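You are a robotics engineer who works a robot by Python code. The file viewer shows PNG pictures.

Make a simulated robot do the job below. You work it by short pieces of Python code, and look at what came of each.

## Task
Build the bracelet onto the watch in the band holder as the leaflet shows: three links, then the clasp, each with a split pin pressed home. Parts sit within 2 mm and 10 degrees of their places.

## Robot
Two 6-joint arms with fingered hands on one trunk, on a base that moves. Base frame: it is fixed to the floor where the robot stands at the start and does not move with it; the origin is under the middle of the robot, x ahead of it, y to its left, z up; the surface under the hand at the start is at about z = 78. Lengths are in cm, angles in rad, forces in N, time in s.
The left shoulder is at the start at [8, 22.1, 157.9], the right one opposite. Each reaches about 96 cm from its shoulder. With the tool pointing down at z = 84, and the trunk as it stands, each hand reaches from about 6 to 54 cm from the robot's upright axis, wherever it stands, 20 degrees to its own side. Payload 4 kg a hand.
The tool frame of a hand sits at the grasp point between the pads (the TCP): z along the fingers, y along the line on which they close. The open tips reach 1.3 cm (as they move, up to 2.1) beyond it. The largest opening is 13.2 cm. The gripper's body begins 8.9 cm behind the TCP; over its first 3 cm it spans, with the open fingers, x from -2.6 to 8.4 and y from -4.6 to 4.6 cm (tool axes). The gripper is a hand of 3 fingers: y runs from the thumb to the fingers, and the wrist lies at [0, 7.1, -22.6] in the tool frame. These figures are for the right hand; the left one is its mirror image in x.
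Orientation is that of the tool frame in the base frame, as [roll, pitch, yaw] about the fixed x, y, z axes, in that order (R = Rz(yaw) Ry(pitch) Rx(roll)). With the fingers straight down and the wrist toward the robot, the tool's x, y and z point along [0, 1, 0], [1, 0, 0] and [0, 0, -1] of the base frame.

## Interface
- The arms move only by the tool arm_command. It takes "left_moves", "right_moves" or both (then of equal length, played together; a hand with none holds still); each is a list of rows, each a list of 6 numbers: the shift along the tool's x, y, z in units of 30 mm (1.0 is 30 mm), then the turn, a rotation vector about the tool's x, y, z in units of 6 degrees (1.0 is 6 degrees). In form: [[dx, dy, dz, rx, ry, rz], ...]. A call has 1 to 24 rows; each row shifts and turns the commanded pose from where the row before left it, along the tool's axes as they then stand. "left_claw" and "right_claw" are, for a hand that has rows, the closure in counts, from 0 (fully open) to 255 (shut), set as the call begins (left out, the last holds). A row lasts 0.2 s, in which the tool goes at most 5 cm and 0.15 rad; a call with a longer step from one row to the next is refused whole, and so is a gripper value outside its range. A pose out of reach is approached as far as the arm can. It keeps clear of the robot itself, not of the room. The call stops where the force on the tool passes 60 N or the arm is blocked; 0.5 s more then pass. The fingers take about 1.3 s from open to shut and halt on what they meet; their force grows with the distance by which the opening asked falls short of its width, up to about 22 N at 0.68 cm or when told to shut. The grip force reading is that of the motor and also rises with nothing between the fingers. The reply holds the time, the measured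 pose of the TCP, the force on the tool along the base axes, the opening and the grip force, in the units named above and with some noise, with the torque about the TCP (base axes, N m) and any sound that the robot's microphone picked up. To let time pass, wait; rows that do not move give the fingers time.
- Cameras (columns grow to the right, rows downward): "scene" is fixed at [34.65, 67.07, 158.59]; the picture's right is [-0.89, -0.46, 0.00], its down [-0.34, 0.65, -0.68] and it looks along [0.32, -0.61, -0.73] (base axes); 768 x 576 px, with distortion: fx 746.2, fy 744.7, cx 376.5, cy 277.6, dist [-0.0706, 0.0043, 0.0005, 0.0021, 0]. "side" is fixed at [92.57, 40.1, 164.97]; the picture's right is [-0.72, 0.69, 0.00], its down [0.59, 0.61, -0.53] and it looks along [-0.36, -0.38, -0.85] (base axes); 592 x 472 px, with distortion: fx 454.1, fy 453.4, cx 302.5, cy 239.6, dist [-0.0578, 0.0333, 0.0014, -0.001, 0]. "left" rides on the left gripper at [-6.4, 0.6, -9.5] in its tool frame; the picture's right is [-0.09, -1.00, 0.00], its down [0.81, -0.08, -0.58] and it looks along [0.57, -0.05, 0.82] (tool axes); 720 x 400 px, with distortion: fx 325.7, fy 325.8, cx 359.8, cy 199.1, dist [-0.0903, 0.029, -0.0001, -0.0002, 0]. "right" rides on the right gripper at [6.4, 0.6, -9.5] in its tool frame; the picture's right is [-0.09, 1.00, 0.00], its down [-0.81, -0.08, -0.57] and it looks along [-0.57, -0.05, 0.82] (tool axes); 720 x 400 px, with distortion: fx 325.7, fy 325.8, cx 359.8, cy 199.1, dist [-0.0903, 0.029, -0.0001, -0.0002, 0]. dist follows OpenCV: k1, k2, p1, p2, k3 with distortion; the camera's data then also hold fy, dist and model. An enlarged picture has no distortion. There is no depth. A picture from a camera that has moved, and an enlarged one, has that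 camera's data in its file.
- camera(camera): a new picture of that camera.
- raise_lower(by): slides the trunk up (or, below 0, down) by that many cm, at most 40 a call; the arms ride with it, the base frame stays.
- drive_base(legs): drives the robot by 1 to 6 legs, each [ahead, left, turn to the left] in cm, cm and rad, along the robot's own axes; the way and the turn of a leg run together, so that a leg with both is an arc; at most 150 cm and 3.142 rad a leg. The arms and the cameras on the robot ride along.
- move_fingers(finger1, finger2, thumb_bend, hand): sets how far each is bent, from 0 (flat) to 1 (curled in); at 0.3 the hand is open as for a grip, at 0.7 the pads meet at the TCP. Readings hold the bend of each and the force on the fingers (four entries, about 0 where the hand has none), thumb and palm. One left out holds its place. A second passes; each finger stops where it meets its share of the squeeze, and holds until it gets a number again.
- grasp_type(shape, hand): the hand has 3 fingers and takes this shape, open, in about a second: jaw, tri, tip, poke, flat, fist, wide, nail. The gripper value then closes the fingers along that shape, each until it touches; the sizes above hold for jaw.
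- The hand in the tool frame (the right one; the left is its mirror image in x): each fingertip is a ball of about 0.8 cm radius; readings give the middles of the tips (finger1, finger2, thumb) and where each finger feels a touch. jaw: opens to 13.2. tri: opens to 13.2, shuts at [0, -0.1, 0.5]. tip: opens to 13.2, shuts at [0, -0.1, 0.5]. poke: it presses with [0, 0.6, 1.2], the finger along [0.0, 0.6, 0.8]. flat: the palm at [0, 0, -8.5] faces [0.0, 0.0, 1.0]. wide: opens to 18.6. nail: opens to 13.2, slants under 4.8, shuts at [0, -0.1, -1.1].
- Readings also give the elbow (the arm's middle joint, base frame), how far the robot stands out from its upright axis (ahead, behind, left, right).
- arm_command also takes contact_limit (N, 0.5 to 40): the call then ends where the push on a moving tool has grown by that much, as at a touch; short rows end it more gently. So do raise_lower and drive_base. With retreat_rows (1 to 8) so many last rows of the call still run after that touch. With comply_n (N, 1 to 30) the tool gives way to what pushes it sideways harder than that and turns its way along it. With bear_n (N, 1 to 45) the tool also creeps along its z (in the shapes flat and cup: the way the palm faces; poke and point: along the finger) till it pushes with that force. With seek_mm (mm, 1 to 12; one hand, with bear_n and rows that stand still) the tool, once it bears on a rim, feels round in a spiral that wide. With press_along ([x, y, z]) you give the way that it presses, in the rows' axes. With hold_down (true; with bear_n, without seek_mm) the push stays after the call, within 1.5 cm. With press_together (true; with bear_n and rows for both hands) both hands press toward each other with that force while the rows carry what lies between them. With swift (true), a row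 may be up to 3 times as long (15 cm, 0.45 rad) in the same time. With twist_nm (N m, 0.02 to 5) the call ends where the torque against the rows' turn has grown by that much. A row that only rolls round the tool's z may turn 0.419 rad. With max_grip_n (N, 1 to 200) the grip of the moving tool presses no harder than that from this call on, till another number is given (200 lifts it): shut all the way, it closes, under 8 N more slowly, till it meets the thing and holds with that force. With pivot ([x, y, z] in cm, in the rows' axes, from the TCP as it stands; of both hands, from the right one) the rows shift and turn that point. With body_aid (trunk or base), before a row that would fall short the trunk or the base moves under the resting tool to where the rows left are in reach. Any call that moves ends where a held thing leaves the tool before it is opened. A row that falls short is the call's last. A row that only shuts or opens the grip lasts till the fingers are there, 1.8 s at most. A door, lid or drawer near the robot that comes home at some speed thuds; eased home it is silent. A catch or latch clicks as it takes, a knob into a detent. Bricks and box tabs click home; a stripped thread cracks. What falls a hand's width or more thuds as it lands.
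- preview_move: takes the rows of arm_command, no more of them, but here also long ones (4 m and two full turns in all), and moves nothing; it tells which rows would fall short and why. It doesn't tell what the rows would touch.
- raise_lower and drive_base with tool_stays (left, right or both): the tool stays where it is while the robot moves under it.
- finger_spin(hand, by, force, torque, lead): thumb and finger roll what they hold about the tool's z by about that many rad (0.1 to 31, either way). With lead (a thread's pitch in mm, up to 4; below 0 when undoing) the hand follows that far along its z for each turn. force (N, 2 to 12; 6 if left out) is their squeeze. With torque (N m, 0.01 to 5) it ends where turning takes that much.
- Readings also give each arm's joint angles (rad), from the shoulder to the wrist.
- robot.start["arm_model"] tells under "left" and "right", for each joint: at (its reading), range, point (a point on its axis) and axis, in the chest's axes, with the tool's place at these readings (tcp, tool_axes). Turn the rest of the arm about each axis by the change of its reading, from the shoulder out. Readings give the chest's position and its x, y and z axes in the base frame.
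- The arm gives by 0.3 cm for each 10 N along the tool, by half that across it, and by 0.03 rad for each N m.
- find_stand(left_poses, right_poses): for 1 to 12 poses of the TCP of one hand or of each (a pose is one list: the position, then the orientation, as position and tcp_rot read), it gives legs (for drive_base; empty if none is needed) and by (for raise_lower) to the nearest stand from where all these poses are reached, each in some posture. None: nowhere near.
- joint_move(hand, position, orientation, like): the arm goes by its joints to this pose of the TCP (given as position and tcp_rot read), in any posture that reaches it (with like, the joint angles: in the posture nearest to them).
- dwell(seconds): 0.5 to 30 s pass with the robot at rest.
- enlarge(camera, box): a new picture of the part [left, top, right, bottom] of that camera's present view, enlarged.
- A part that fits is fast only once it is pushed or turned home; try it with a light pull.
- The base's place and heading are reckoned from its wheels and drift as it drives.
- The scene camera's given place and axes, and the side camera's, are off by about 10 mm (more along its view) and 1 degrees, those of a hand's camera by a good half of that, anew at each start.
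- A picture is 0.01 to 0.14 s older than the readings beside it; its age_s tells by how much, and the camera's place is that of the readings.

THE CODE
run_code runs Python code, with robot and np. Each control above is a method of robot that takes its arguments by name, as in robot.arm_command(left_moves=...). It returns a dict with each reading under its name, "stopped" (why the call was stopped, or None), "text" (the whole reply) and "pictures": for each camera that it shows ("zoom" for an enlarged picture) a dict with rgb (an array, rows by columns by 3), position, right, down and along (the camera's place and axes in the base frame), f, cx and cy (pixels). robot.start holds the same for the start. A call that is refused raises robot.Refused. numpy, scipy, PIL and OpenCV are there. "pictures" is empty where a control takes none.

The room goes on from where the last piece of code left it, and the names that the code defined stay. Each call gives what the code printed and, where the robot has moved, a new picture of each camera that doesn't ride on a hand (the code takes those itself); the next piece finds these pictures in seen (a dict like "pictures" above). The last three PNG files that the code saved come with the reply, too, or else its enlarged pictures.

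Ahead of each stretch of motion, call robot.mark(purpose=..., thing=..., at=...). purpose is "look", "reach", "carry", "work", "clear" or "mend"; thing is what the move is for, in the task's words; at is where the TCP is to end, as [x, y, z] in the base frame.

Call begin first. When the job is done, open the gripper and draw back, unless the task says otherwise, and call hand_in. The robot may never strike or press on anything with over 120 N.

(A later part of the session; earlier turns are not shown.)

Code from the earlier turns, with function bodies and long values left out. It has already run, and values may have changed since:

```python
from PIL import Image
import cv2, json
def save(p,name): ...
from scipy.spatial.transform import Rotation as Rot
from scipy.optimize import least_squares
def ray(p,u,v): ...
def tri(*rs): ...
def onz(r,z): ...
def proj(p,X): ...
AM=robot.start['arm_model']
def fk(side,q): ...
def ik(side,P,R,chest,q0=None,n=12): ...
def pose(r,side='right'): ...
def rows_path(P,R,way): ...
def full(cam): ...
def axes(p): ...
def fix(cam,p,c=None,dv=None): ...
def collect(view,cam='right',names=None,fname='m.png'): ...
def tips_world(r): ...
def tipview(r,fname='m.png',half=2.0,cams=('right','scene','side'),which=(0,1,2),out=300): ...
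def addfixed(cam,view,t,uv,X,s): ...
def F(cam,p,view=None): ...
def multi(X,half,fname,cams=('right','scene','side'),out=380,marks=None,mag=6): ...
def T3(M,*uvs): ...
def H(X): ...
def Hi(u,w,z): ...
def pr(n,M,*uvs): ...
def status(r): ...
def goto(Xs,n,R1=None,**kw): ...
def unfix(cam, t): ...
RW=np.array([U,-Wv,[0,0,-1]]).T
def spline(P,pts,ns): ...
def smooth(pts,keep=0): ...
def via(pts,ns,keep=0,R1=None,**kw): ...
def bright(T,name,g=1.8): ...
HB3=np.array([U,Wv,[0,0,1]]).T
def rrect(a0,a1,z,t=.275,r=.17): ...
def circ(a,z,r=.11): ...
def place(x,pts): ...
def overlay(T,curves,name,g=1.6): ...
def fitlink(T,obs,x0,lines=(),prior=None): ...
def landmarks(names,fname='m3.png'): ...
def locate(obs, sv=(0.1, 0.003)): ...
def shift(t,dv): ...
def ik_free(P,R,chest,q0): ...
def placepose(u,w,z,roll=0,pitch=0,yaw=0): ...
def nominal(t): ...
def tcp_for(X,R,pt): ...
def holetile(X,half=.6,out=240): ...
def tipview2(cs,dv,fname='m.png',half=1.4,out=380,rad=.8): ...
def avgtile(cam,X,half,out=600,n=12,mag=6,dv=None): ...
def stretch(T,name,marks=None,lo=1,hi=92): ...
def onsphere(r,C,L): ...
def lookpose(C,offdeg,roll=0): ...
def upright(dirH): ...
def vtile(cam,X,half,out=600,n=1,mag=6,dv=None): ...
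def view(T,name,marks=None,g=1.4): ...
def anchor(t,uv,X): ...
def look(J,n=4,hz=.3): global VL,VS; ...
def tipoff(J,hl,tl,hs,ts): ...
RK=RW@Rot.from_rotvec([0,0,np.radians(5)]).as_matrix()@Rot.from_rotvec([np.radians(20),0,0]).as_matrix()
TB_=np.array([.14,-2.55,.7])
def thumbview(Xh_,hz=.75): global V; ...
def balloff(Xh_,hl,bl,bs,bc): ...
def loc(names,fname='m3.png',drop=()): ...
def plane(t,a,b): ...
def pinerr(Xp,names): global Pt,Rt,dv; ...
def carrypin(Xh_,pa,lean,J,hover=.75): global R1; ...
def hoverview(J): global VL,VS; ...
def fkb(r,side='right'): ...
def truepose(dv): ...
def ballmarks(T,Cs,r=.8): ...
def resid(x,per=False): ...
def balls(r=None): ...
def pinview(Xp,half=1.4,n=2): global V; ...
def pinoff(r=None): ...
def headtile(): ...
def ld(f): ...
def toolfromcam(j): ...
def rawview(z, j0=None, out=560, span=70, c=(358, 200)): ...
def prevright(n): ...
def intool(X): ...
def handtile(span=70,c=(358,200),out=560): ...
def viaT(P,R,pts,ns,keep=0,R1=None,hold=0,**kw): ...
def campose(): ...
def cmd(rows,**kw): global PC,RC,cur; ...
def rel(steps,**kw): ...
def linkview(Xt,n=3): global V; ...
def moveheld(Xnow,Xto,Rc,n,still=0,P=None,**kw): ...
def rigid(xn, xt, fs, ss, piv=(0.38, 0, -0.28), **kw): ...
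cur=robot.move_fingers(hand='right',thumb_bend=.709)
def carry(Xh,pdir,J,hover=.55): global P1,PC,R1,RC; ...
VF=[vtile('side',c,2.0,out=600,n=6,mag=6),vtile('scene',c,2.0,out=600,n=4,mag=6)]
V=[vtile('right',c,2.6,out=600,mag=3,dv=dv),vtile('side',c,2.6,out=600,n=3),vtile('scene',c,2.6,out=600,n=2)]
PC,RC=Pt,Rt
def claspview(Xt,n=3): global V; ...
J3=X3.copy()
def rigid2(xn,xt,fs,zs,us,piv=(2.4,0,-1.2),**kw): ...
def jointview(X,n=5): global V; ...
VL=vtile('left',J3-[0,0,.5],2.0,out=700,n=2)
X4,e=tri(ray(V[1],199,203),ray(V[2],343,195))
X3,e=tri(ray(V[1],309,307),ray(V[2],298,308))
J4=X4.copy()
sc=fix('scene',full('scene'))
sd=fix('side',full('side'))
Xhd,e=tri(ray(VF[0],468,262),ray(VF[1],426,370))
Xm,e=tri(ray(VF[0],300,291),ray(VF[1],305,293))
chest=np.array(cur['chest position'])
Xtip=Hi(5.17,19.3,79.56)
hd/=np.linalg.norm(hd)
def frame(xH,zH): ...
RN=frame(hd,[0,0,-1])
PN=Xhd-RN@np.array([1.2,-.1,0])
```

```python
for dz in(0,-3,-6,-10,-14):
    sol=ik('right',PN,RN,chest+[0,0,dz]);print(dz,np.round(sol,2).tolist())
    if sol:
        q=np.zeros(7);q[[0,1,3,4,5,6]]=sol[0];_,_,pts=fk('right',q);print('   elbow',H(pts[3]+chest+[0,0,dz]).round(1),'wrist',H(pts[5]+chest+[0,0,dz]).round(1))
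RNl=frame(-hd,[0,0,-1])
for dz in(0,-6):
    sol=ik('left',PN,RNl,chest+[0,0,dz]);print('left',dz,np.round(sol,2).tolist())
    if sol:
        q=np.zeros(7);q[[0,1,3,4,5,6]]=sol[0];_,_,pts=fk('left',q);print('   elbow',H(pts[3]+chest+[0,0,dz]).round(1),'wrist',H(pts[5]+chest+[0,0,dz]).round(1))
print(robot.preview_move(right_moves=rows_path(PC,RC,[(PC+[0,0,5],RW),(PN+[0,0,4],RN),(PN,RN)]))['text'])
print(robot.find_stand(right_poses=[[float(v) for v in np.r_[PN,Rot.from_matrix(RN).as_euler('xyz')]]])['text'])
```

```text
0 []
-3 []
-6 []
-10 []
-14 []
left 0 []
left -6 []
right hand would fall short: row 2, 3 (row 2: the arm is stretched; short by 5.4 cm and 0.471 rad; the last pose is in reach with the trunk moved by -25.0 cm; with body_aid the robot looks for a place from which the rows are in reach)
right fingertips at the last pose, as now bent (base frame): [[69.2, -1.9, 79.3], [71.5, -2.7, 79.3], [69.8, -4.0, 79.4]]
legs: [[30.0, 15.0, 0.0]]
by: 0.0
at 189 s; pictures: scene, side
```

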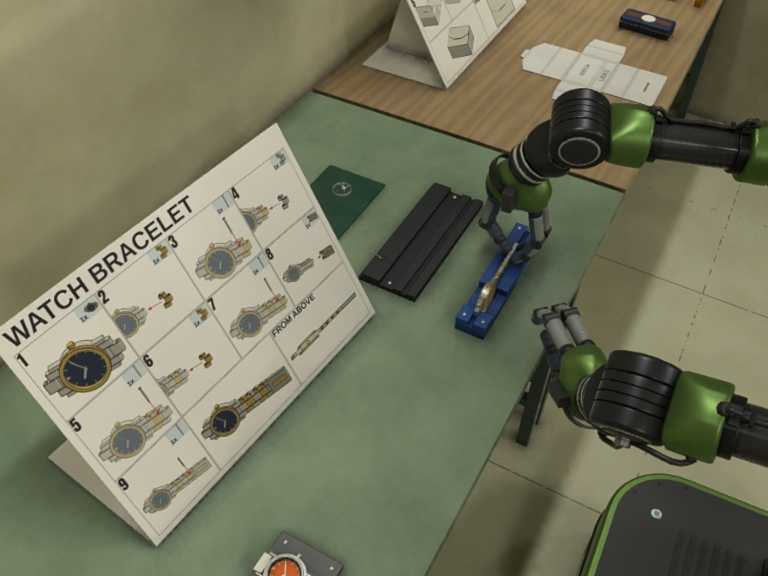

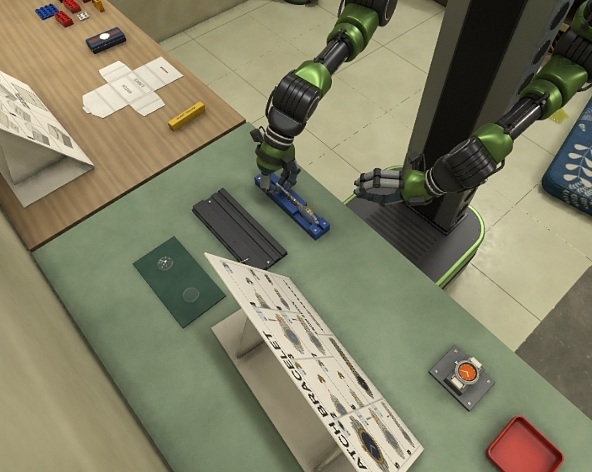

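```python
def ikb(side,P,R,b,q0):
    dx,dy,yaw,dz=b;Rb=Rot.from_rotvec([0,0,yaw]).as_matrix();c=Rb@chest+[dx,dy,dz]
    m=AM[side];idx=[0,1,3,4,5,6];lo=np.array([m['range'][i][0] for i in idx]);hi=np.array([m['range'][i][1] for i in idx])
    def f(x):
        q=np.zeros(7);q[idx]=x;p,r,_=fk(side,q);return np.r_[Rb@p+c-P,20*Rot.from_matrix(Rb@r@R.T).as_rotvec()]
    s=least_squares(f,q0,bounds=(lo,hi));q=np.zeros(7);q[idx]=s.x;pts=fk(side,q)[2]
    return np.round(s.x,2).tolist(),round(float(np.sqrt(2*s.cost)),1),(Rb@pts[3]+c).round(0).tolist()
g=np.radians(80);Rp=frame([0,0,1],[-np.cos(g),np.sin(g),0]);Pp=J4+[0,0,1.55]
Pk=tcp_for(J4+[0,0,.3],RK,TB_);PL,RL_=pose(cur,'left');ql=np.array(cur['left_joint angles'])[[0,1,3,4,5,6]]
for b in[(10,0,0,0),(10,0,0,-8),(8,8,0,-5),(8,10,0,-8),(6,5,.2,-5),(9,6,.15,0),(9,9,0,0),(0,12,.25,-8),(0,0,.35,-10)]:
    print(b)
    print('  pick',ikb('right',PN,RN,b,[.3,.5,.8,0,-1,-1]))
    print('  place',ikb('right',Pp,Rp,b,[-.1,-.1,1,2.1,-1,-.8]))
    print('  press',ikb('right',Pk,RK,b,[-.5,-.1,1.6,-.9,-.8,-2]))
    print('  left',ikb('left',PL,RL_,b,ql))
print([onz(ray(sc,*uv),0).round(0) for uv in[(522,443),(586,545),(592,520),(625,483),(670,475)]])
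print([onz(ray(sd,*uv),0).round(0) for uv in[(343,201),(450,300),(483,250)]])
```

```text
(10, 0, 0, 0)
  pick ([-0.44, 0.84, 0.21, -0.48, -1.52, -0.67], 1.5, [45.0, -9.0, 124.0])
  place ([-0.3, -0.36, 1.19, 2.43, -0.88, -1.06], 0.0, [8.0, -25.0, 109.0])
  press ([-0.76, -0.37, 1.79, -1.01, -0.91, -1.81], 0.0, [11.0, -29.0, 109.0])
  left ([-0.11, -0.65, 1.91, 0.56, -0.95, -1.0], 0.0, [-2.0, 24.0, 114.0])
(10, 0, 0, -8)
  pick ([-0.44, 0.71, 0.7, -0.51, -1.89, -0.85], 0.0, [42.0, -10.0, 112.0])
  place ([-0.3, -0.52, 1.58, 2.26, -0.72, -0.83], 0.0, [3.0, -27.0, 103.0])
  press ([-0.76, -0.4, 2.05, -0.89, -1.04, -2.03], 0.0, [10.0, -30.0, 102.0])
  left ([-0.11, -0.71, 2.18, 0.5, -1.12, -0.88], 0.0, [-4.0, 24.0, 107.0])
(8, 8, 0, -5)
  pick ([-0.31, 0.7, 0.61, -0.56, -1.74, -0.92], 0.0, [42.0, -6.0, 115.0])
  place ([0.29, -0.42, 1.42, 1.83, -1.19, -0.62], 0.0, [4.0, -11.0, 105.0])
  press ([-0.4, -0.47, 2.0, -0.74, -0.71, -2.24], 0.0, [3.0, -19.0, 106.0])
  left ([-0.59, -0.56, 2.03, 0.28, -0.93, -0.37], 0.0, [2.0, 39.0, 107.0])
(8, 10, 0, -8)
  pick ([-0.27, 0.63, 0.84, -0.59, -1.85, -1.03], 0.0, [40.0, -5.0, 110.0])
  place ([0.41, -0.45, 1.55, 1.72, -1.28, -0.5], 0.0, [4.0, -7.0, 102.0])
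  press ([-0.31, -0.49, 2.11, -0.6, -0.71, -2.43], 0.0, [2.0, -16.0, 103.0])
  left ([-0.68, -0.55, 2.11, 0.2, -1.01, -0.23], 0.0, [3.0, 42.0, 104.0])
(6, 5, 0.2, -5)
  pick ([-0.14, 0.61, 0.78, -0.56, -1.82, -0.94], 0.0, [41.0, -7.0, 112.0])
  place ([0.46, -0.47, 1.45, 1.85, -1.18, -0.65], 0.0, [5.0, -12.0, 106.0])
  press ([-0.3, -0.51, 2.03, -0.83, -0.76, -2.12], 0.0, [5.0, -22.0, 106.0])
  left ([-0.55, -0.43, 1.95, 0.39, -1.07, -0.62], 0.0, [-2.0, 32.0, 105.0])
(9, 6, 0.15, 0)
  pick ([-0.19, 0.6, 0.64, -0.54, -1.69, -0.86], 0.0, [43.0, -7.0, 117.0])
  place ([0.5, -0.41, 1.21, 1.85, -1.29, -0.8], 0.0, [9.0, -11.0, 110.0])
  press ([-0.38, -0.53, 1.89, -0.99, -0.69, -1.91], 0.0, [6.0, -23.0, 112.0])
  left ([-0.62, -0.49, 1.84, 0.38, -0.86, -0.56], 0.0, [1.0, 35.0, 111.0])
(9, 9, 0, 0)
  pick ([-0.29, 0.82, 0.21, -0.55, -1.49, -0.78], 0.3, [45.0, -4.0, 123.0])
  place ([0.38, -0.33, 1.17, 1.82, -1.3, -0.76], 0.0, [9.0, -10.0, 109.0])
  press ([-0.37, -0.47, 1.86, -0.87, -0.58, -2.09], 0.0, [4.0, -18.0, 111.0])
  left ([-0.68, -0.53, 1.86, 0.25, -0.78, -0.31], 0.0, [4.0, 41.0, 112.0])
(0, 12, 0.25, -8)
  pick ([0.06, 0.71, 0.69, -0.61, -1.75, -1.07], 0.0, [40.0, -2.0, 112.0])
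  place ([0.82, -0.35, 1.48, 1.64, -1.41, -0.44], 0.0, [5.0, -3.0, 101.0])
  press ([0.18, -0.44, 2.08, -0.3, -0.62, -2.8], 0.0, [0.0, -8.0, 102.0])
  left ([-0.73, -0.19, 1.85, 0.3, -1.15, -0.42], 0.0, [-1.0, 37.0, 100.0])
(0, 0, 0.35, -10)
  pick ([-0.01, 0.74, 0.7, -0.55, -1.88, -0.94], 0.0, [41.0, -8.0, 111.0])
  place ([0.37, -0.49, 1.64, 1.92, -0.92, -0.54], 0.0, [0.0, -18.0, 101.0])
  press ([-0.2, -0.4, 2.11, -0.74, -0.93, -2.26], 0.0, [5.0, -24.0, 100.0])
  left ([-0.44, -0.22, 1.93, 0.47, -1.35, -0.78], 0.0, [-5.0, 24.0, 98.0])
[array([ 46., -33.,   0.]), array([ 24., -15.,   0.]), array([ 25., -21.,   0.]), array([ 20., -33.,   0.]), array([ 11., -40.,   0.])]
[array([ -4., -35.,   0.]), array([ 1., 28.,  0.]), array([-28.,  24.,   0.])]
at 189 s; pictures: none, as the robot has not moved
```

```python
robot.mark(purpose='clear',thing='clasp',at=[float(v) for v in PC+[0,0,5]])
rel([(0,0,0),(0,0,0),(0,0,.5),(0,0,1.6),(0,0,2.0),(0,0,1.0)],right_claw=218)
jointview(J3)
for b in[(7,6,.22,0),(8,6,.2,0),(8,7,.2,0)]:
    print(b,'pick',ikb('right',PN,RN,b,[.3,.5,.8,0,-1,-1]),'place',ikb('right',Pp,Rp,b,[-.1,-.1,1,2.1,-1,-.8]),'press',ikb('right',Pk,RK,b,[-.5,-.1,1.6,-.9,-.8,-2]),'left',ikb('left',PL,RL_,b,ql))
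```

```text
t 191.7 H [13.392 -0.053 87.21 ] rot err [-0.066 -0.005 -0.023] F [0.3, 0.0, -0.1] w 1.85 grip 0.0 stopped None
  tips [[1.22, 1.76, 0.55], [-1.23, 1.8, 0.69], [0.0, -1.84, 0.35]] bend [0.64, 0.64, 0.64] ff [0.0, 0.0, 0.1, 0.0, 0.0, 0.0] chest z 145.83
  commanded [13.333 -0.206 87.113] cam-derived [13.322 -0.183 87.35 ]
(7, 6, 0.22, 0) pick ([-0.1, 0.62, 0.61, -0.54, -1.67, -0.86], 0.0, [43.0, -6.0, 118.0]) place ([0.62, -0.39, 1.2, 1.81, -1.32, -0.78], 0.0, [10.0, -10.0, 110.0]) press ([-0.25, -0.52, 1.89, -0.96, -0.64, -1.96], 0.0, [6.0, -21.0, 111.0]) left ([-0.62, -0.4, 1.78, 0.4, -0.92, -0.62], 0.0, [-1.0, 34.0, 110.0])
(8, 6, 0.2, 0) pick ([-0.13, 0.59, 0.66, -0.54, -1.7, -0.87], 0.0, [43.0, -6.0, 117.0]) place ([0.6, -0.4, 1.21, 1.81, -1.32, -0.79], 0.0, [10.0, -10.0, 110.0]) press ([-0.3, -0.54, 1.89, -0.98, -0.67, -1.93], 0.0, [6.0, -22.0, 112.0]) left ([-0.63, -0.44, 1.81, 0.39, -0.9, -0.6], 0.0, [-0.0, 34.0, 110.0])
(8, 7, 0.2, 0) pick ([-0.11, 0.57, 0.69, -0.55, -1.7, -0.89], 0.0, [42.0, -6.0, 116.0]) place ([0.68, -0.39, 1.2, 1.75, -1.38, -0.77], 0.0, [10.0, -8.0, 110.0]) press ([-0.25, -0.55, 1.9, -0.96, -0.62, -1.97], 0.0, [5.0, -20.0, 112.0]) left ([-0.67, -0.43, 1.8, 0.37, -0.88, -0.54], 0.0, [0.0, 36.0, 110.0])
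at 192 s; pictures: scene, side, m1.png
```

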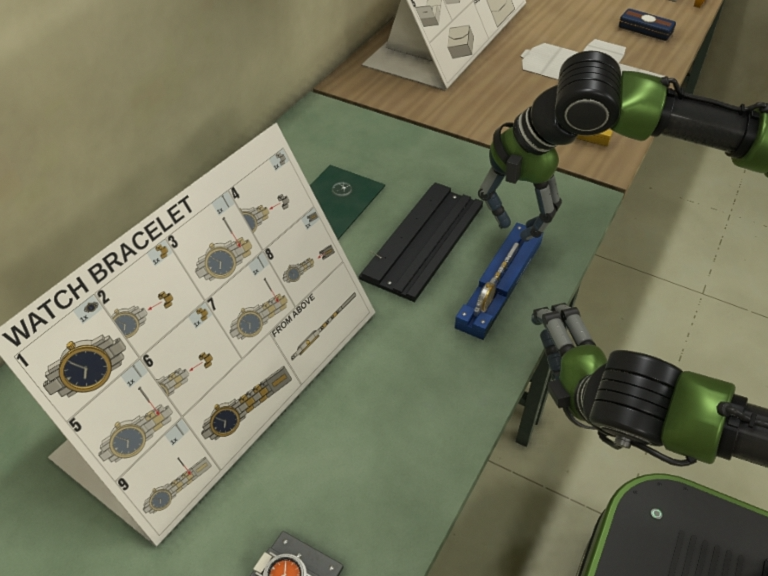

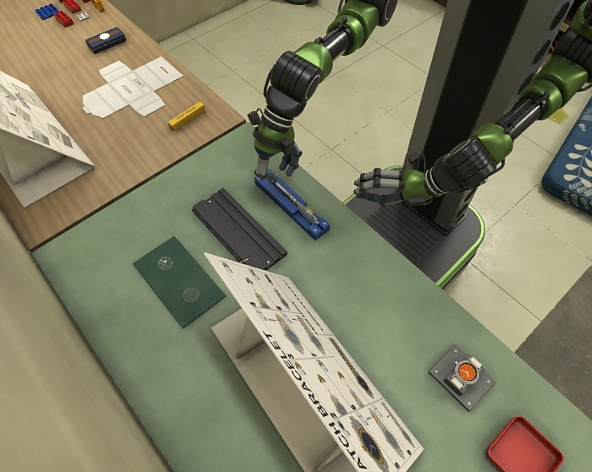

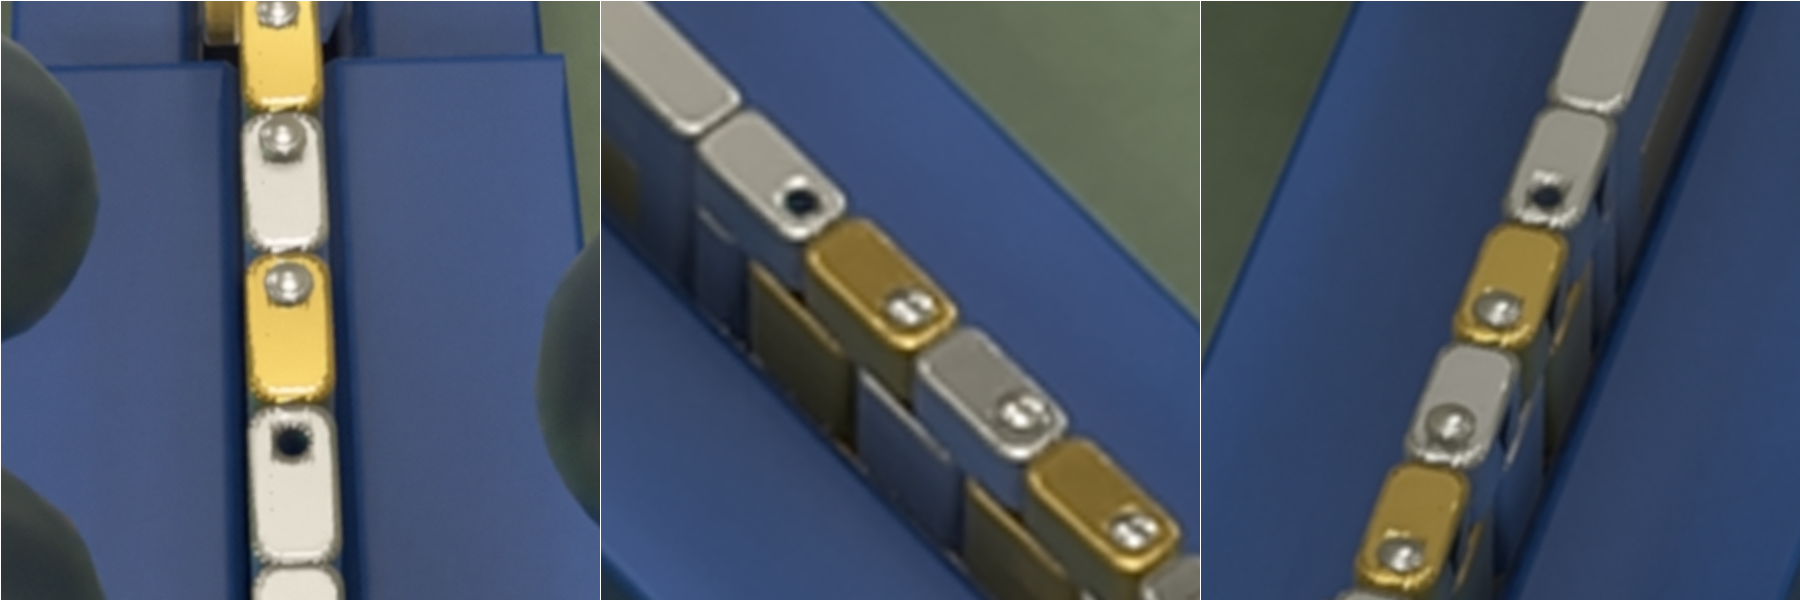

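```python
J4=tri(ray(V[1],200,202),ray(V[2],346,195))[0];J4[2]=81.95;print(H(J4))
robot.mark(purpose='mend',thing='fallen split pin on the tray, for the clasp',at=[float(v) for v in PN])
cur=robot.drive_base(legs=[[8.6,5.2,0.2]],tool_stays='both');status(cur)
print(cur['text'])
```

```text
[10.99  -0.027 81.95 ]
t 194.6 H [13.226 -0.14  87.15 ] rot err [-0.067 -0.013 -0.027] F [0.2, -0.5, -0.6] w 1.85 grip 0.0 stopped None
  tips [[1.22, 1.76, 0.55], [-1.23, 1.8, 0.69], [0.0, -1.84, 0.35]] bend [0.64, 0.64, 0.64] ff [0.0, 0.0, 0.0, 0.0, 0.0, 0.0] chest z 145.77
clock: 194.6
left_position: [41.38, 4.95, 86.57]
left_tcp_rot: [1.862, 0.081, 0.7]
left_ft_force: [0.0, 0.7, -0.1]
left_wrist_torque: [-0.02, 0.01, -0.01]
left_width: 1.19
left_grip_force: 0.1
left_shape: jaw
left_bend: [0.67, 0.67, 0.67]
left_finger forces: [0.0, 0.0, 0.1, 0.0, 0.0, 0.0]
left_fingertips: [[-1.18, 1.47, 0.43], [1.15, 1.41, 0.37], [0.01, -1.53, 0.41]]
left_joint angles: [-0.641, -0.445, 0.0, 1.817, 0.386, -0.895, -0.581]
left_elbow: [-0.27, 34.78, 110.3]
right_position: [51.32, -10.61, 87.15]
right_tcp_rot: [3.075, 0.014, -1.588]
right_ft_force: [0.2, -0.5, -0.6]
right_wrist_torque: [-0.03, -0.04, -0.04]
right_width: 1.85
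right_grip_force: 0.0
right_shape: tip
right_bend: [0.64, 0.64, 0.64]
right_finger forces: [0.0, 0.0, 0.0, 0.0, 0.0, 0.0]
right_fingertips: [[1.22, 1.76, 0.55], [-1.23, 1.8, 0.69], [0.0, -1.84, 0.35]]
right_joint angles: [0.079, -0.335, 0.0, 2.051, -0.084, -1.089, -2.983]
right_elbow: [11.66, -15.21, 109.15]
trunk travel left (down, up): [-71.0, 13.0]
robot x, y, heading: [7.94, 5.58, 0.207]
stands out: [45.6, 29.0, 37.0, 34.2]
chest position: [8.09, 5.87, 145.77]
chest axes: [[0.9793, 0.2023, -0.0002], [-0.2023, 0.9793, 0.0005], [0.0003, -0.0004, 1.0]]
at 195 s; pictures: scene, side
```

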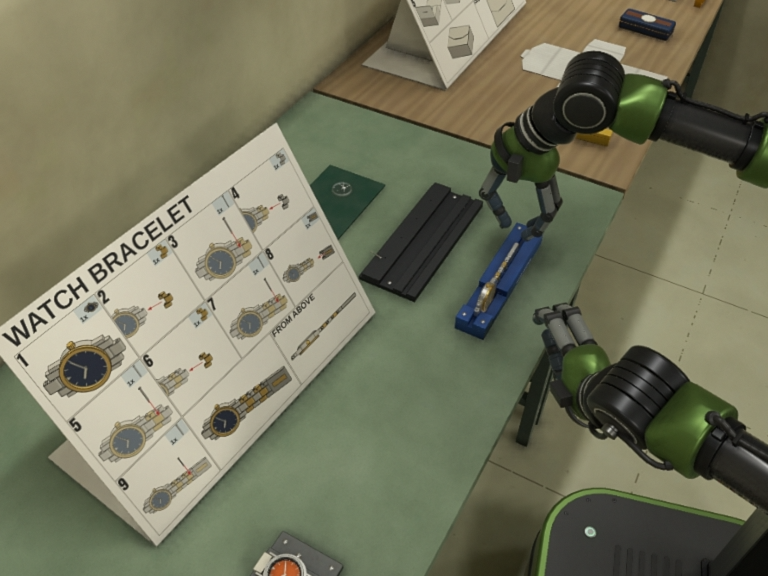

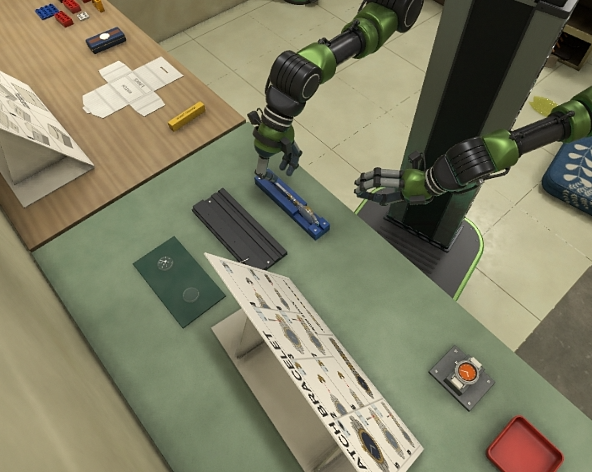

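```python
cur=robot.grasp_type(shape='nail',hand='right');status(cur)
dv=loc(['hna','hnb','hfa','hfb','tn']);PC,RC=truepose(dv);print('true',H(PC))
```

```text
t 195.5 H [13.183 -0.092 87.14 ] rot err [-0.067 -0.011 -0.027] F [-0.5, -0.6, -0.4] w 13.16 grip 0.1 stopped None
  tips [[1.14, 7.19, 0.56], [-1.25, 7.02, 0.69], [0.02, -7.27, 0.6]] bend [0.31, 0.32, 0.3] ff [0.0, 0.0, 0.0, 0.0, 0.0, 0.0] chest z 145.75
[('hna', array([68.946, 75.485])), ('hnb', array([68.199, 73.855])), ('tn', array([77.42 , 77.833]))]
dv (u,w,z) [ 0.061 -0.079  0.096] rot [-0.001  0.    -0.001] res [ 0.5 -0.4 -0.1  0.5 -0.3 -0.1]
true [13.265 -0.136 87.348]
at 195 s; pictures: scene, side, m3.png
```

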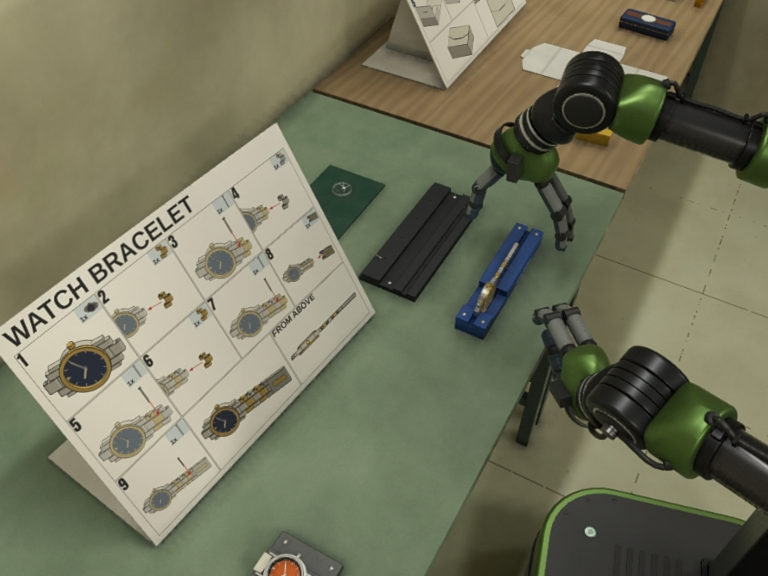

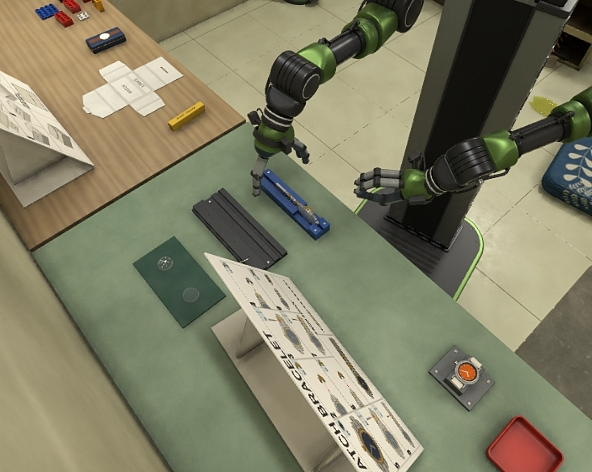

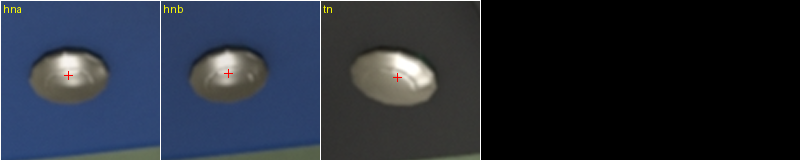

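```python
Ph=PN+[0,0,3.3];hh=H(Ph);h=H(PC)
robot.mark(purpose='mend',thing='fallen split pin on the tray, for the clasp',at=[float(v) for v in PN])
ps=smooth(spline(PC,[Hi(h[0]-.6,h[1]+1.2,87.3),Hi(hh[0]+.9,hh[1]-2.2,85.0),Ph],[2,11,4]),0);n=len(ps);w=Rot.from_matrix(RN@RC.T).as_rotvec();print(np.degrees(np.linalg.norm(w)),n)
s=np.cumsum([.5,.9]+[1]*11+[.9,.7,.4,0]);s/=s[-1]
rows=rows_path(PC,RC,[(p,Rot.from_rotvec(w*f).as_matrix()@RC) for p,f in zip(ps,s)])
print(robot.preview_move(right_moves=rows)['text'])
cmd(rows,right_claw=230,max_grip_n=5)
dv=loc(['tn','hna','tf']);print('true',H(truepose(dv)[0]))
c=Ph+[0,0,.6]
V=[vtile('left',c,3.2,out=800,n=2),vtile('scene',c,3.2,out=800,n=2)];view(V,'m1.png',[Ph],1.3)
save(full('right'),'m2.png')
```

```text
107.1970858442062 17
every row is in reach
right fingertips at the last pose, as now bent (base frame): [[71.2, 4.3, 82.5], [73.4, 3.5, 82.5], [67.8, -9.9, 82.5]]
t 199.5 H [ 4.676 18.153 83.04 ] rot err [-0.004  0.002  1.842] F [-0.6, -1.2, 0.8] w 1.21 grip 0.1 stopped None
  tips [[1.23, 1.44, -1.09], [-1.23, 1.35, -1.13], [0.04, -1.51, -1.19]] bend [0.71, 0.72, 0.53] ff [0.0, 0.1, 0.1, 0.1, 0.0, 0.0] chest z 145.68
  commanded [ 4.75  18.172 83.2  ] cam-derived [ 4.703 18.1   83.164]
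[('tn', array([88.096, 20.532]))]
dv (u,w,z) [0.149 0.283 0.016] rot [ 0.004 -0.002 -0.   ] res [-0.   0.3]
true [ 4.871 18.416 83.206]
at 199 s; pictures: scene, side, m3.png, m1.png, m2.png
```

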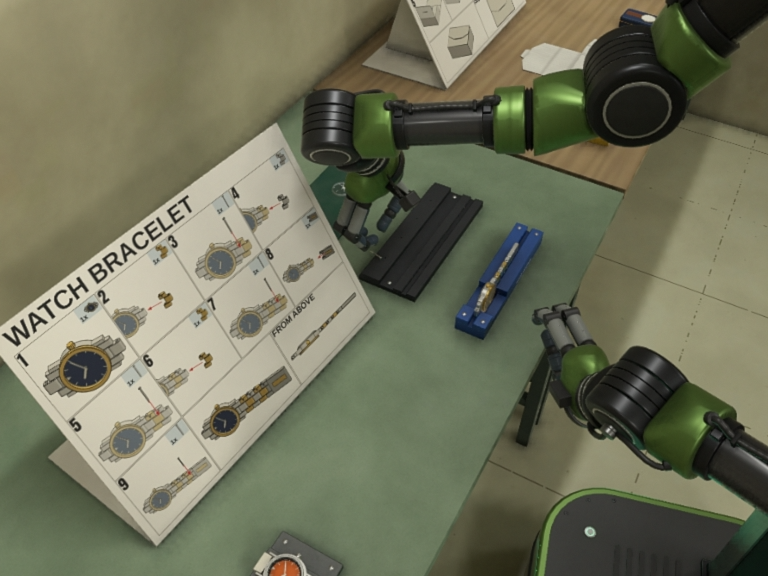

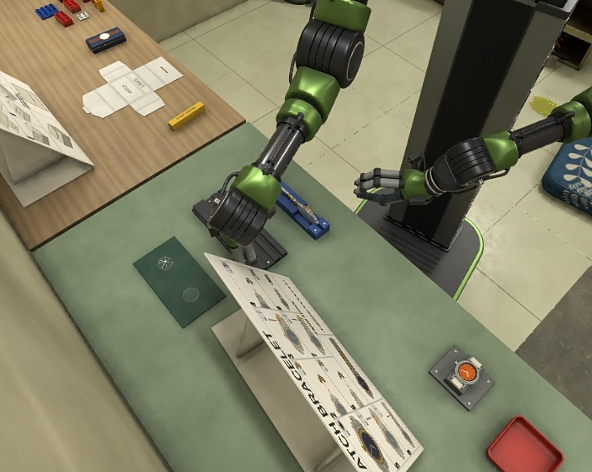

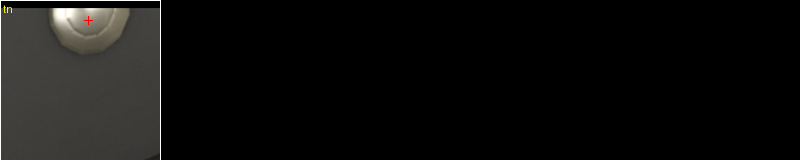

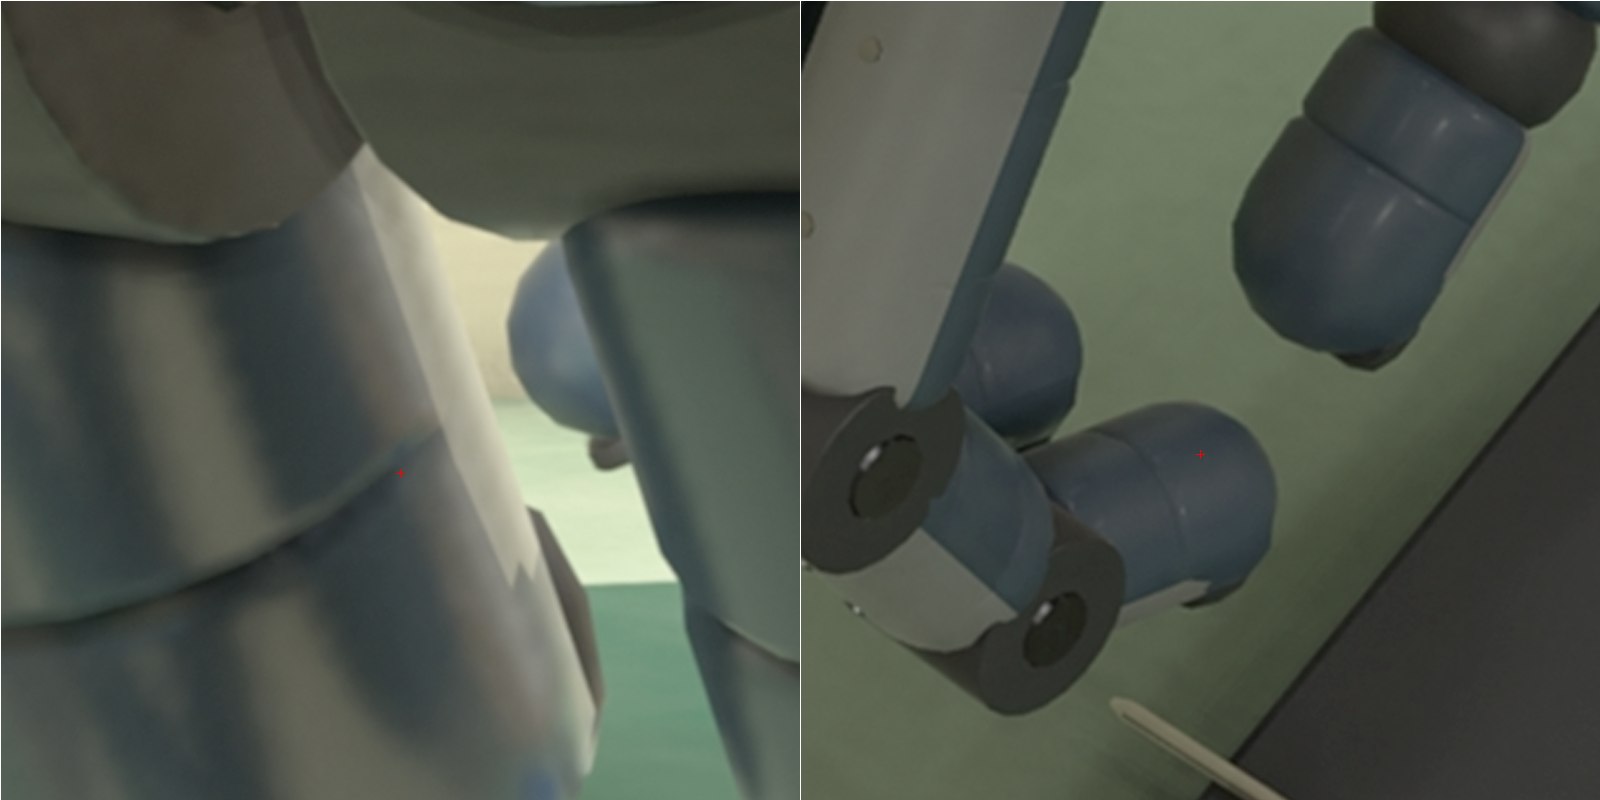

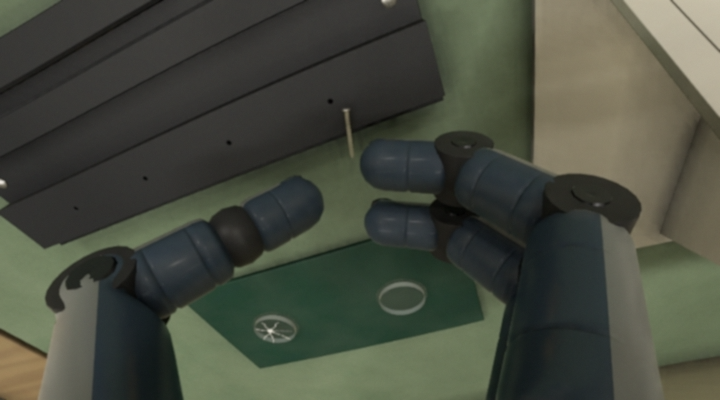

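```python
pl=fix('left',full('left'));im=np.asarray(pl['rgb']).astype(np.uint8).copy()
for X in(Ph,Xhd,J4): 
    uv=proj(pl,X);cv2.drawMarker(im,(int(uv[0]),int(uv[1])),(255,0,0),cv2.MARKER_CROSS,8)
Image.fromarray(cv2.resize(im,None,fx=1.6,fy=1.6,interpolation=cv2.INTER_CUBIC)).save('m1.png')
z=robot.enlarge(camera='right',box=[250,90,470,250])['pictures']['zoom'];Image.fromarray(cv2.resize(np.clip(255*(np.asarray(z['rgb'])/255.)**.65,0,255).astype(np.uint8),None,fx=2,fy=2,interpolation=cv2.INTER_CUBIC)).save('m2.png')
z=robot.enlarge(camera='scene',box=[270,70,450,290])['pictures']['zoom'];Image.fromarray(cv2.resize(np.clip(255*(np.asarray(z['rgb'])/255.)**.75,0,255).astype(np.uint8),None,fx=1.5,fy=1.5,interpolation=cv2.INTER_CUBIC)).save('m3.png')
```

```text
at 199 s; pictures: m1.png, m2.png, m3.png
```

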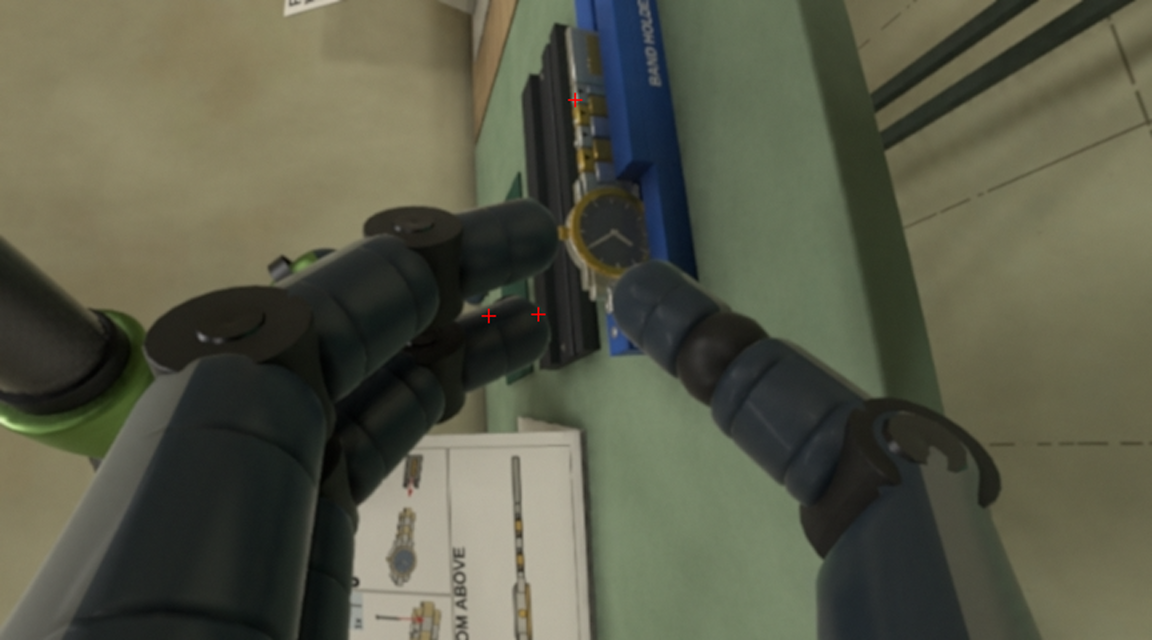

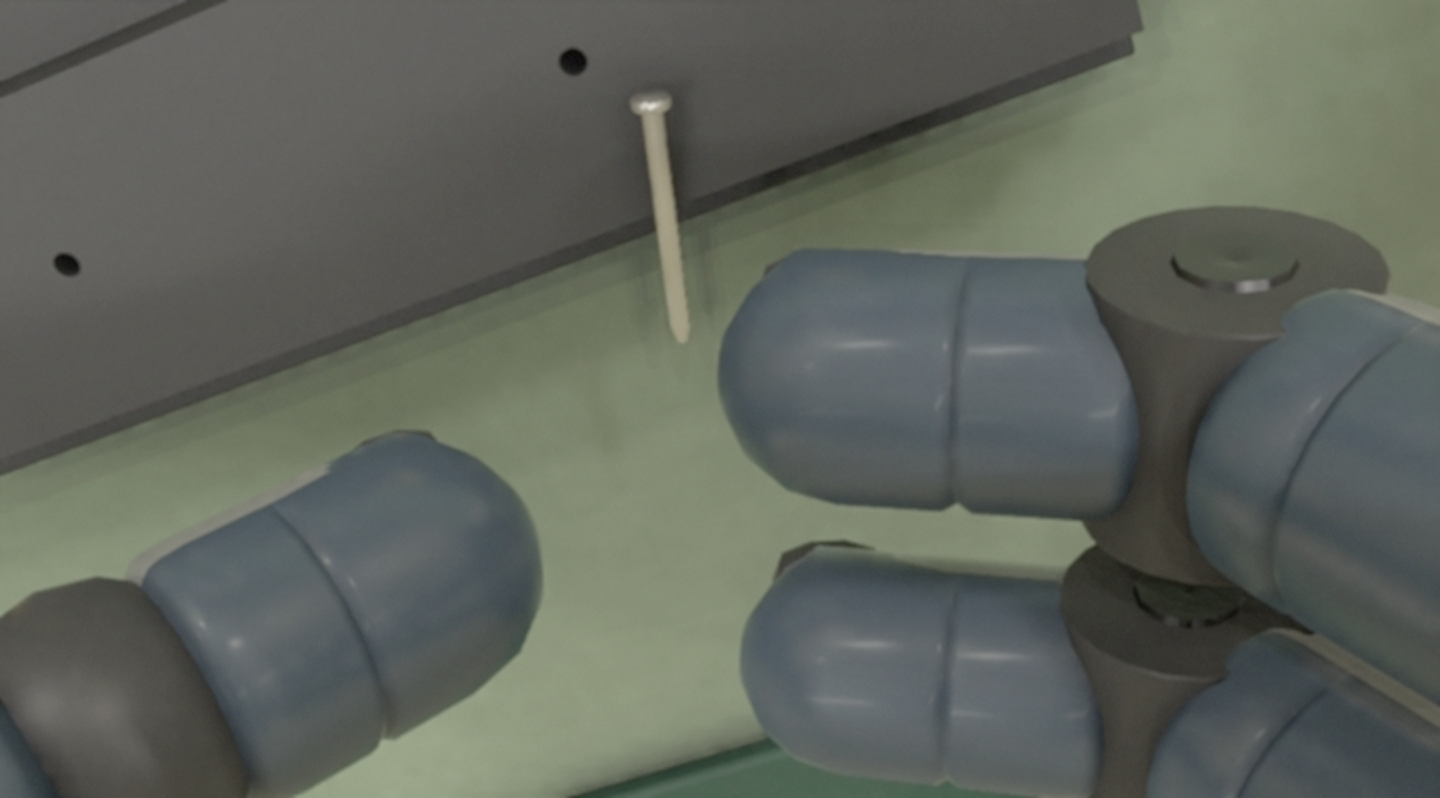

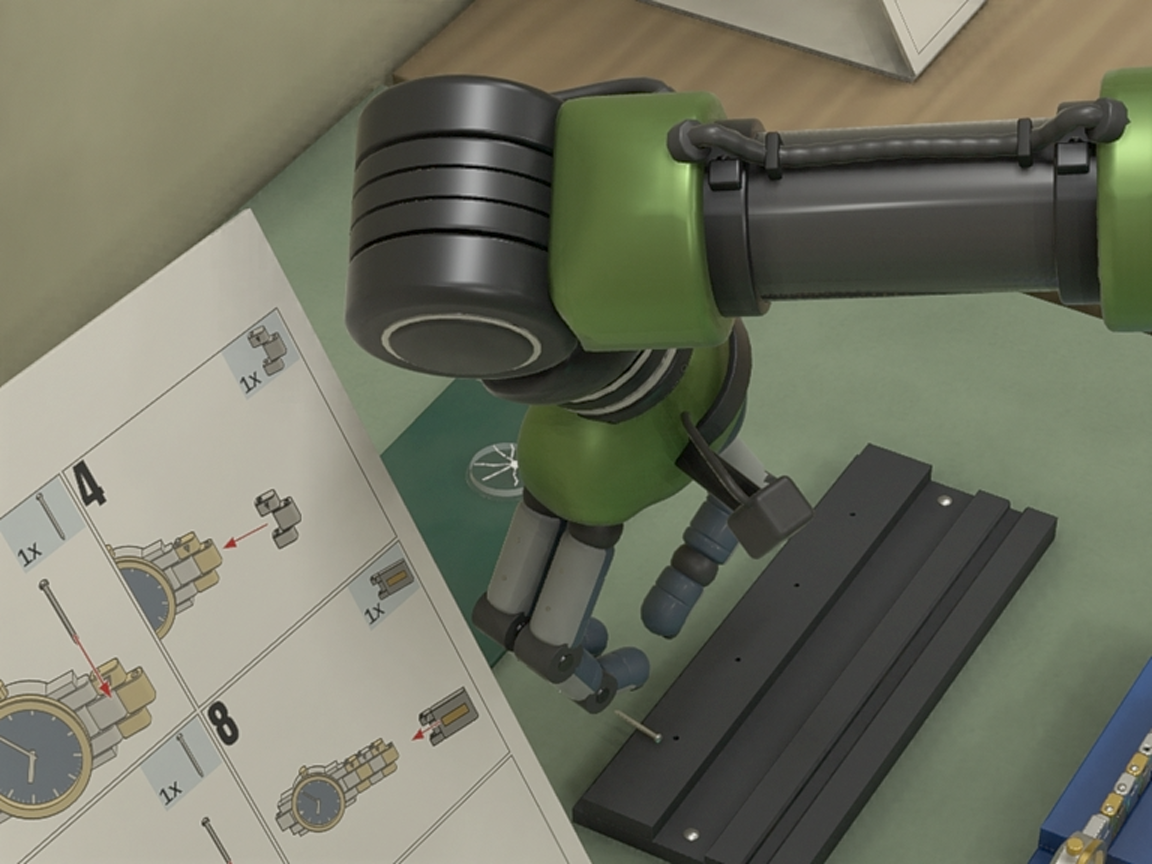

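```python
robot.mark(purpose='look',thing='fallen split pin and the nails, with the left camera',at=[float(v) for v in pose(cur,'left')[0]])
cur=robot.arm_command(left_moves=[[0]*6],left_claw=120);status(cur)
c=Ph+[0,0,-.6]
VL=vtile('left',c,3.6,out=1100,n=4);view([VL],'m1.png',[Ph,Xhd],1.3)
```

```text
t 200.4 H [ 4.705 18.174 83.04 ] rot err [-0.004  0.002  1.842] F [-0.8, -0.5, -0.4] w 1.21 grip 0.0 stopped None
  tips [[1.23, 1.44, -1.09], [-1.23, 1.35, -1.13], [0.04, -1.51, -1.19]] bend [0.71, 0.72, 0.53] ff [0.0, 0.0, 0.0, 0.1, 0.0, 0.1] chest z 145.68
   left_mean force [0.08, 0.25, -0.13]
   right_mean force [0.02, -0.06, -0.01]
at 200 s; pictures: scene, side, m1.png
```

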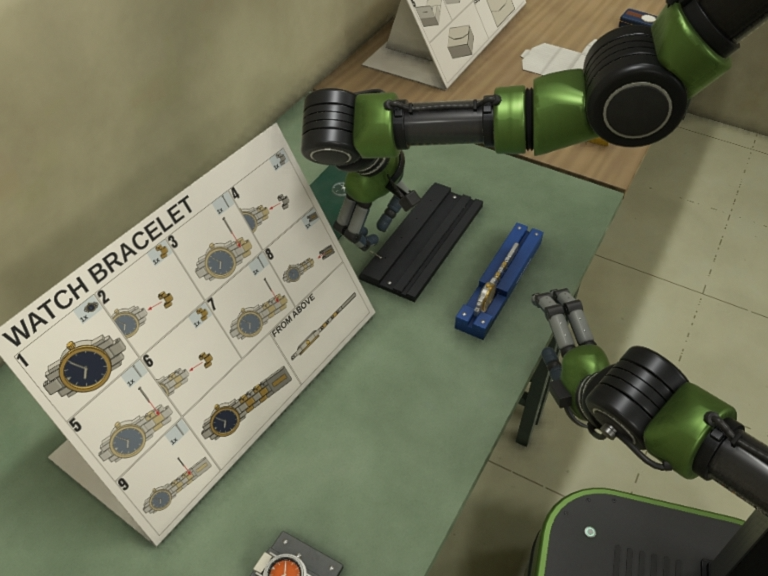

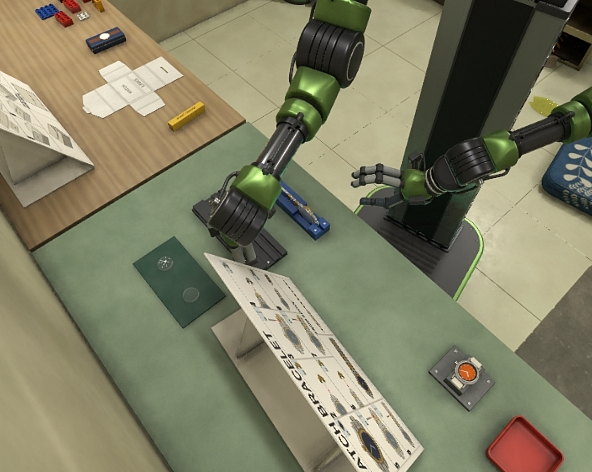

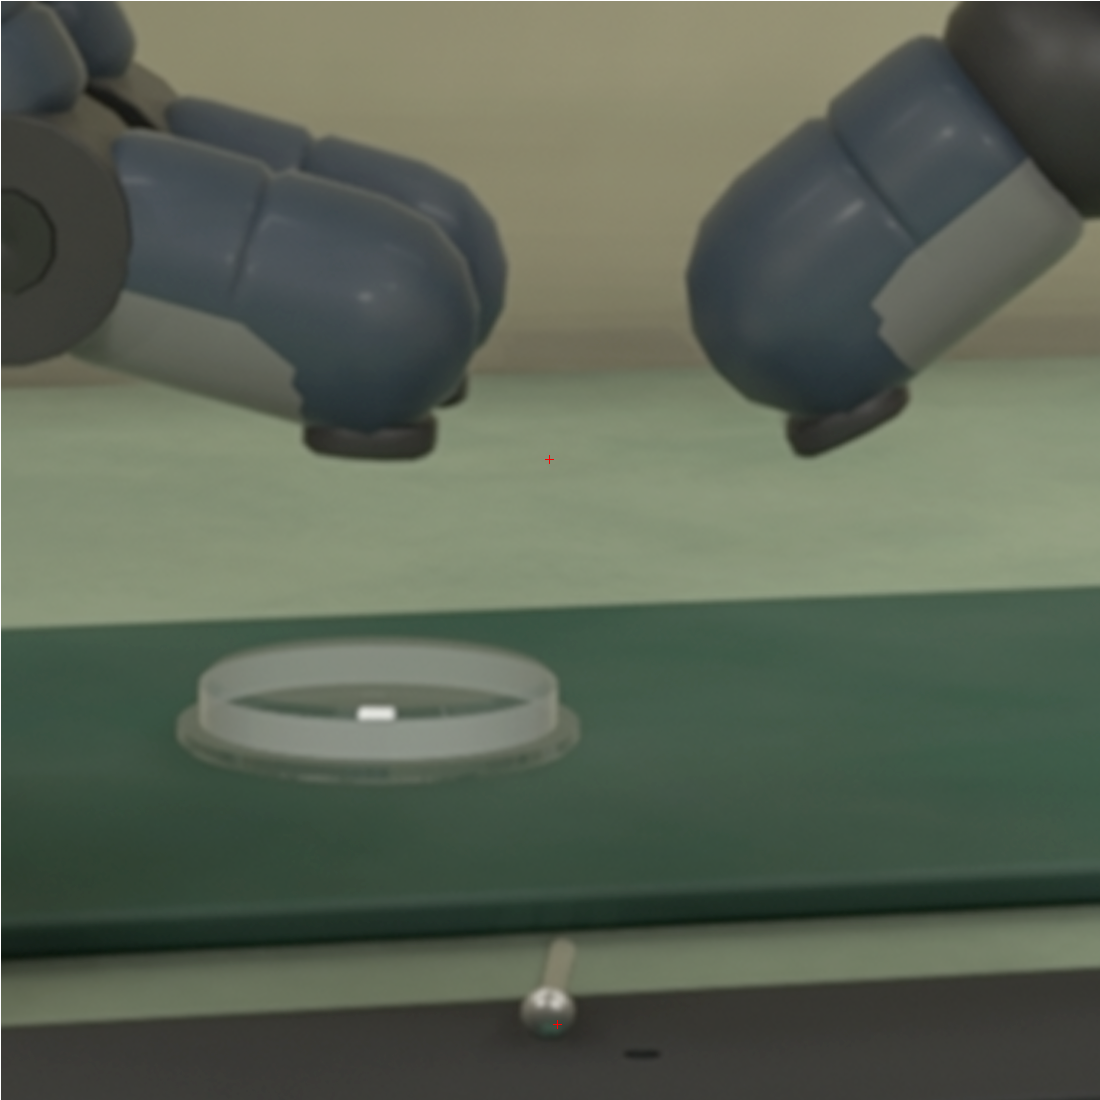

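```python
robot.mark(purpose='look',thing='how far the nails close, for the fallen split pin',at=[float(v) for v in PC])
cmd([[0]*6],right_claw=255,max_grip_n=5)
def profile(c,half=2.4,out=900,n=3,marks=None,name='m1.png'):
    global VL
    VL=vtile('left',c,half,out=out,n=n);view([VL],name,marks,1.3)
profile(Ph+[0,0,.5])
```

```text
t 201.6 H [ 4.716 18.165 83.04 ] rot err [-0.004  0.002  1.842] F [0.5, 0.4, 0.6] w 0.02 grip 5.2 stopped None
  tips [[1.15, 0.47, -1.06], [-1.22, 0.38, -1.05], [0.07, -0.45, -1.34]] bend [0.76, 0.76, 0.62] ff [0.0, 0.1, 0.0, 0.1, 0.0, 0.1] chest z 145.68
   left_mean force [-0.09, -0.25, -0.23]
   right_mean force [-0.01, 0.23, 0.11]
  commanded [ 4.75  18.172 83.2  ] cam-derived [ 4.742 18.121 83.164]
at 202 s; pictures: scene, side, m1.png
```

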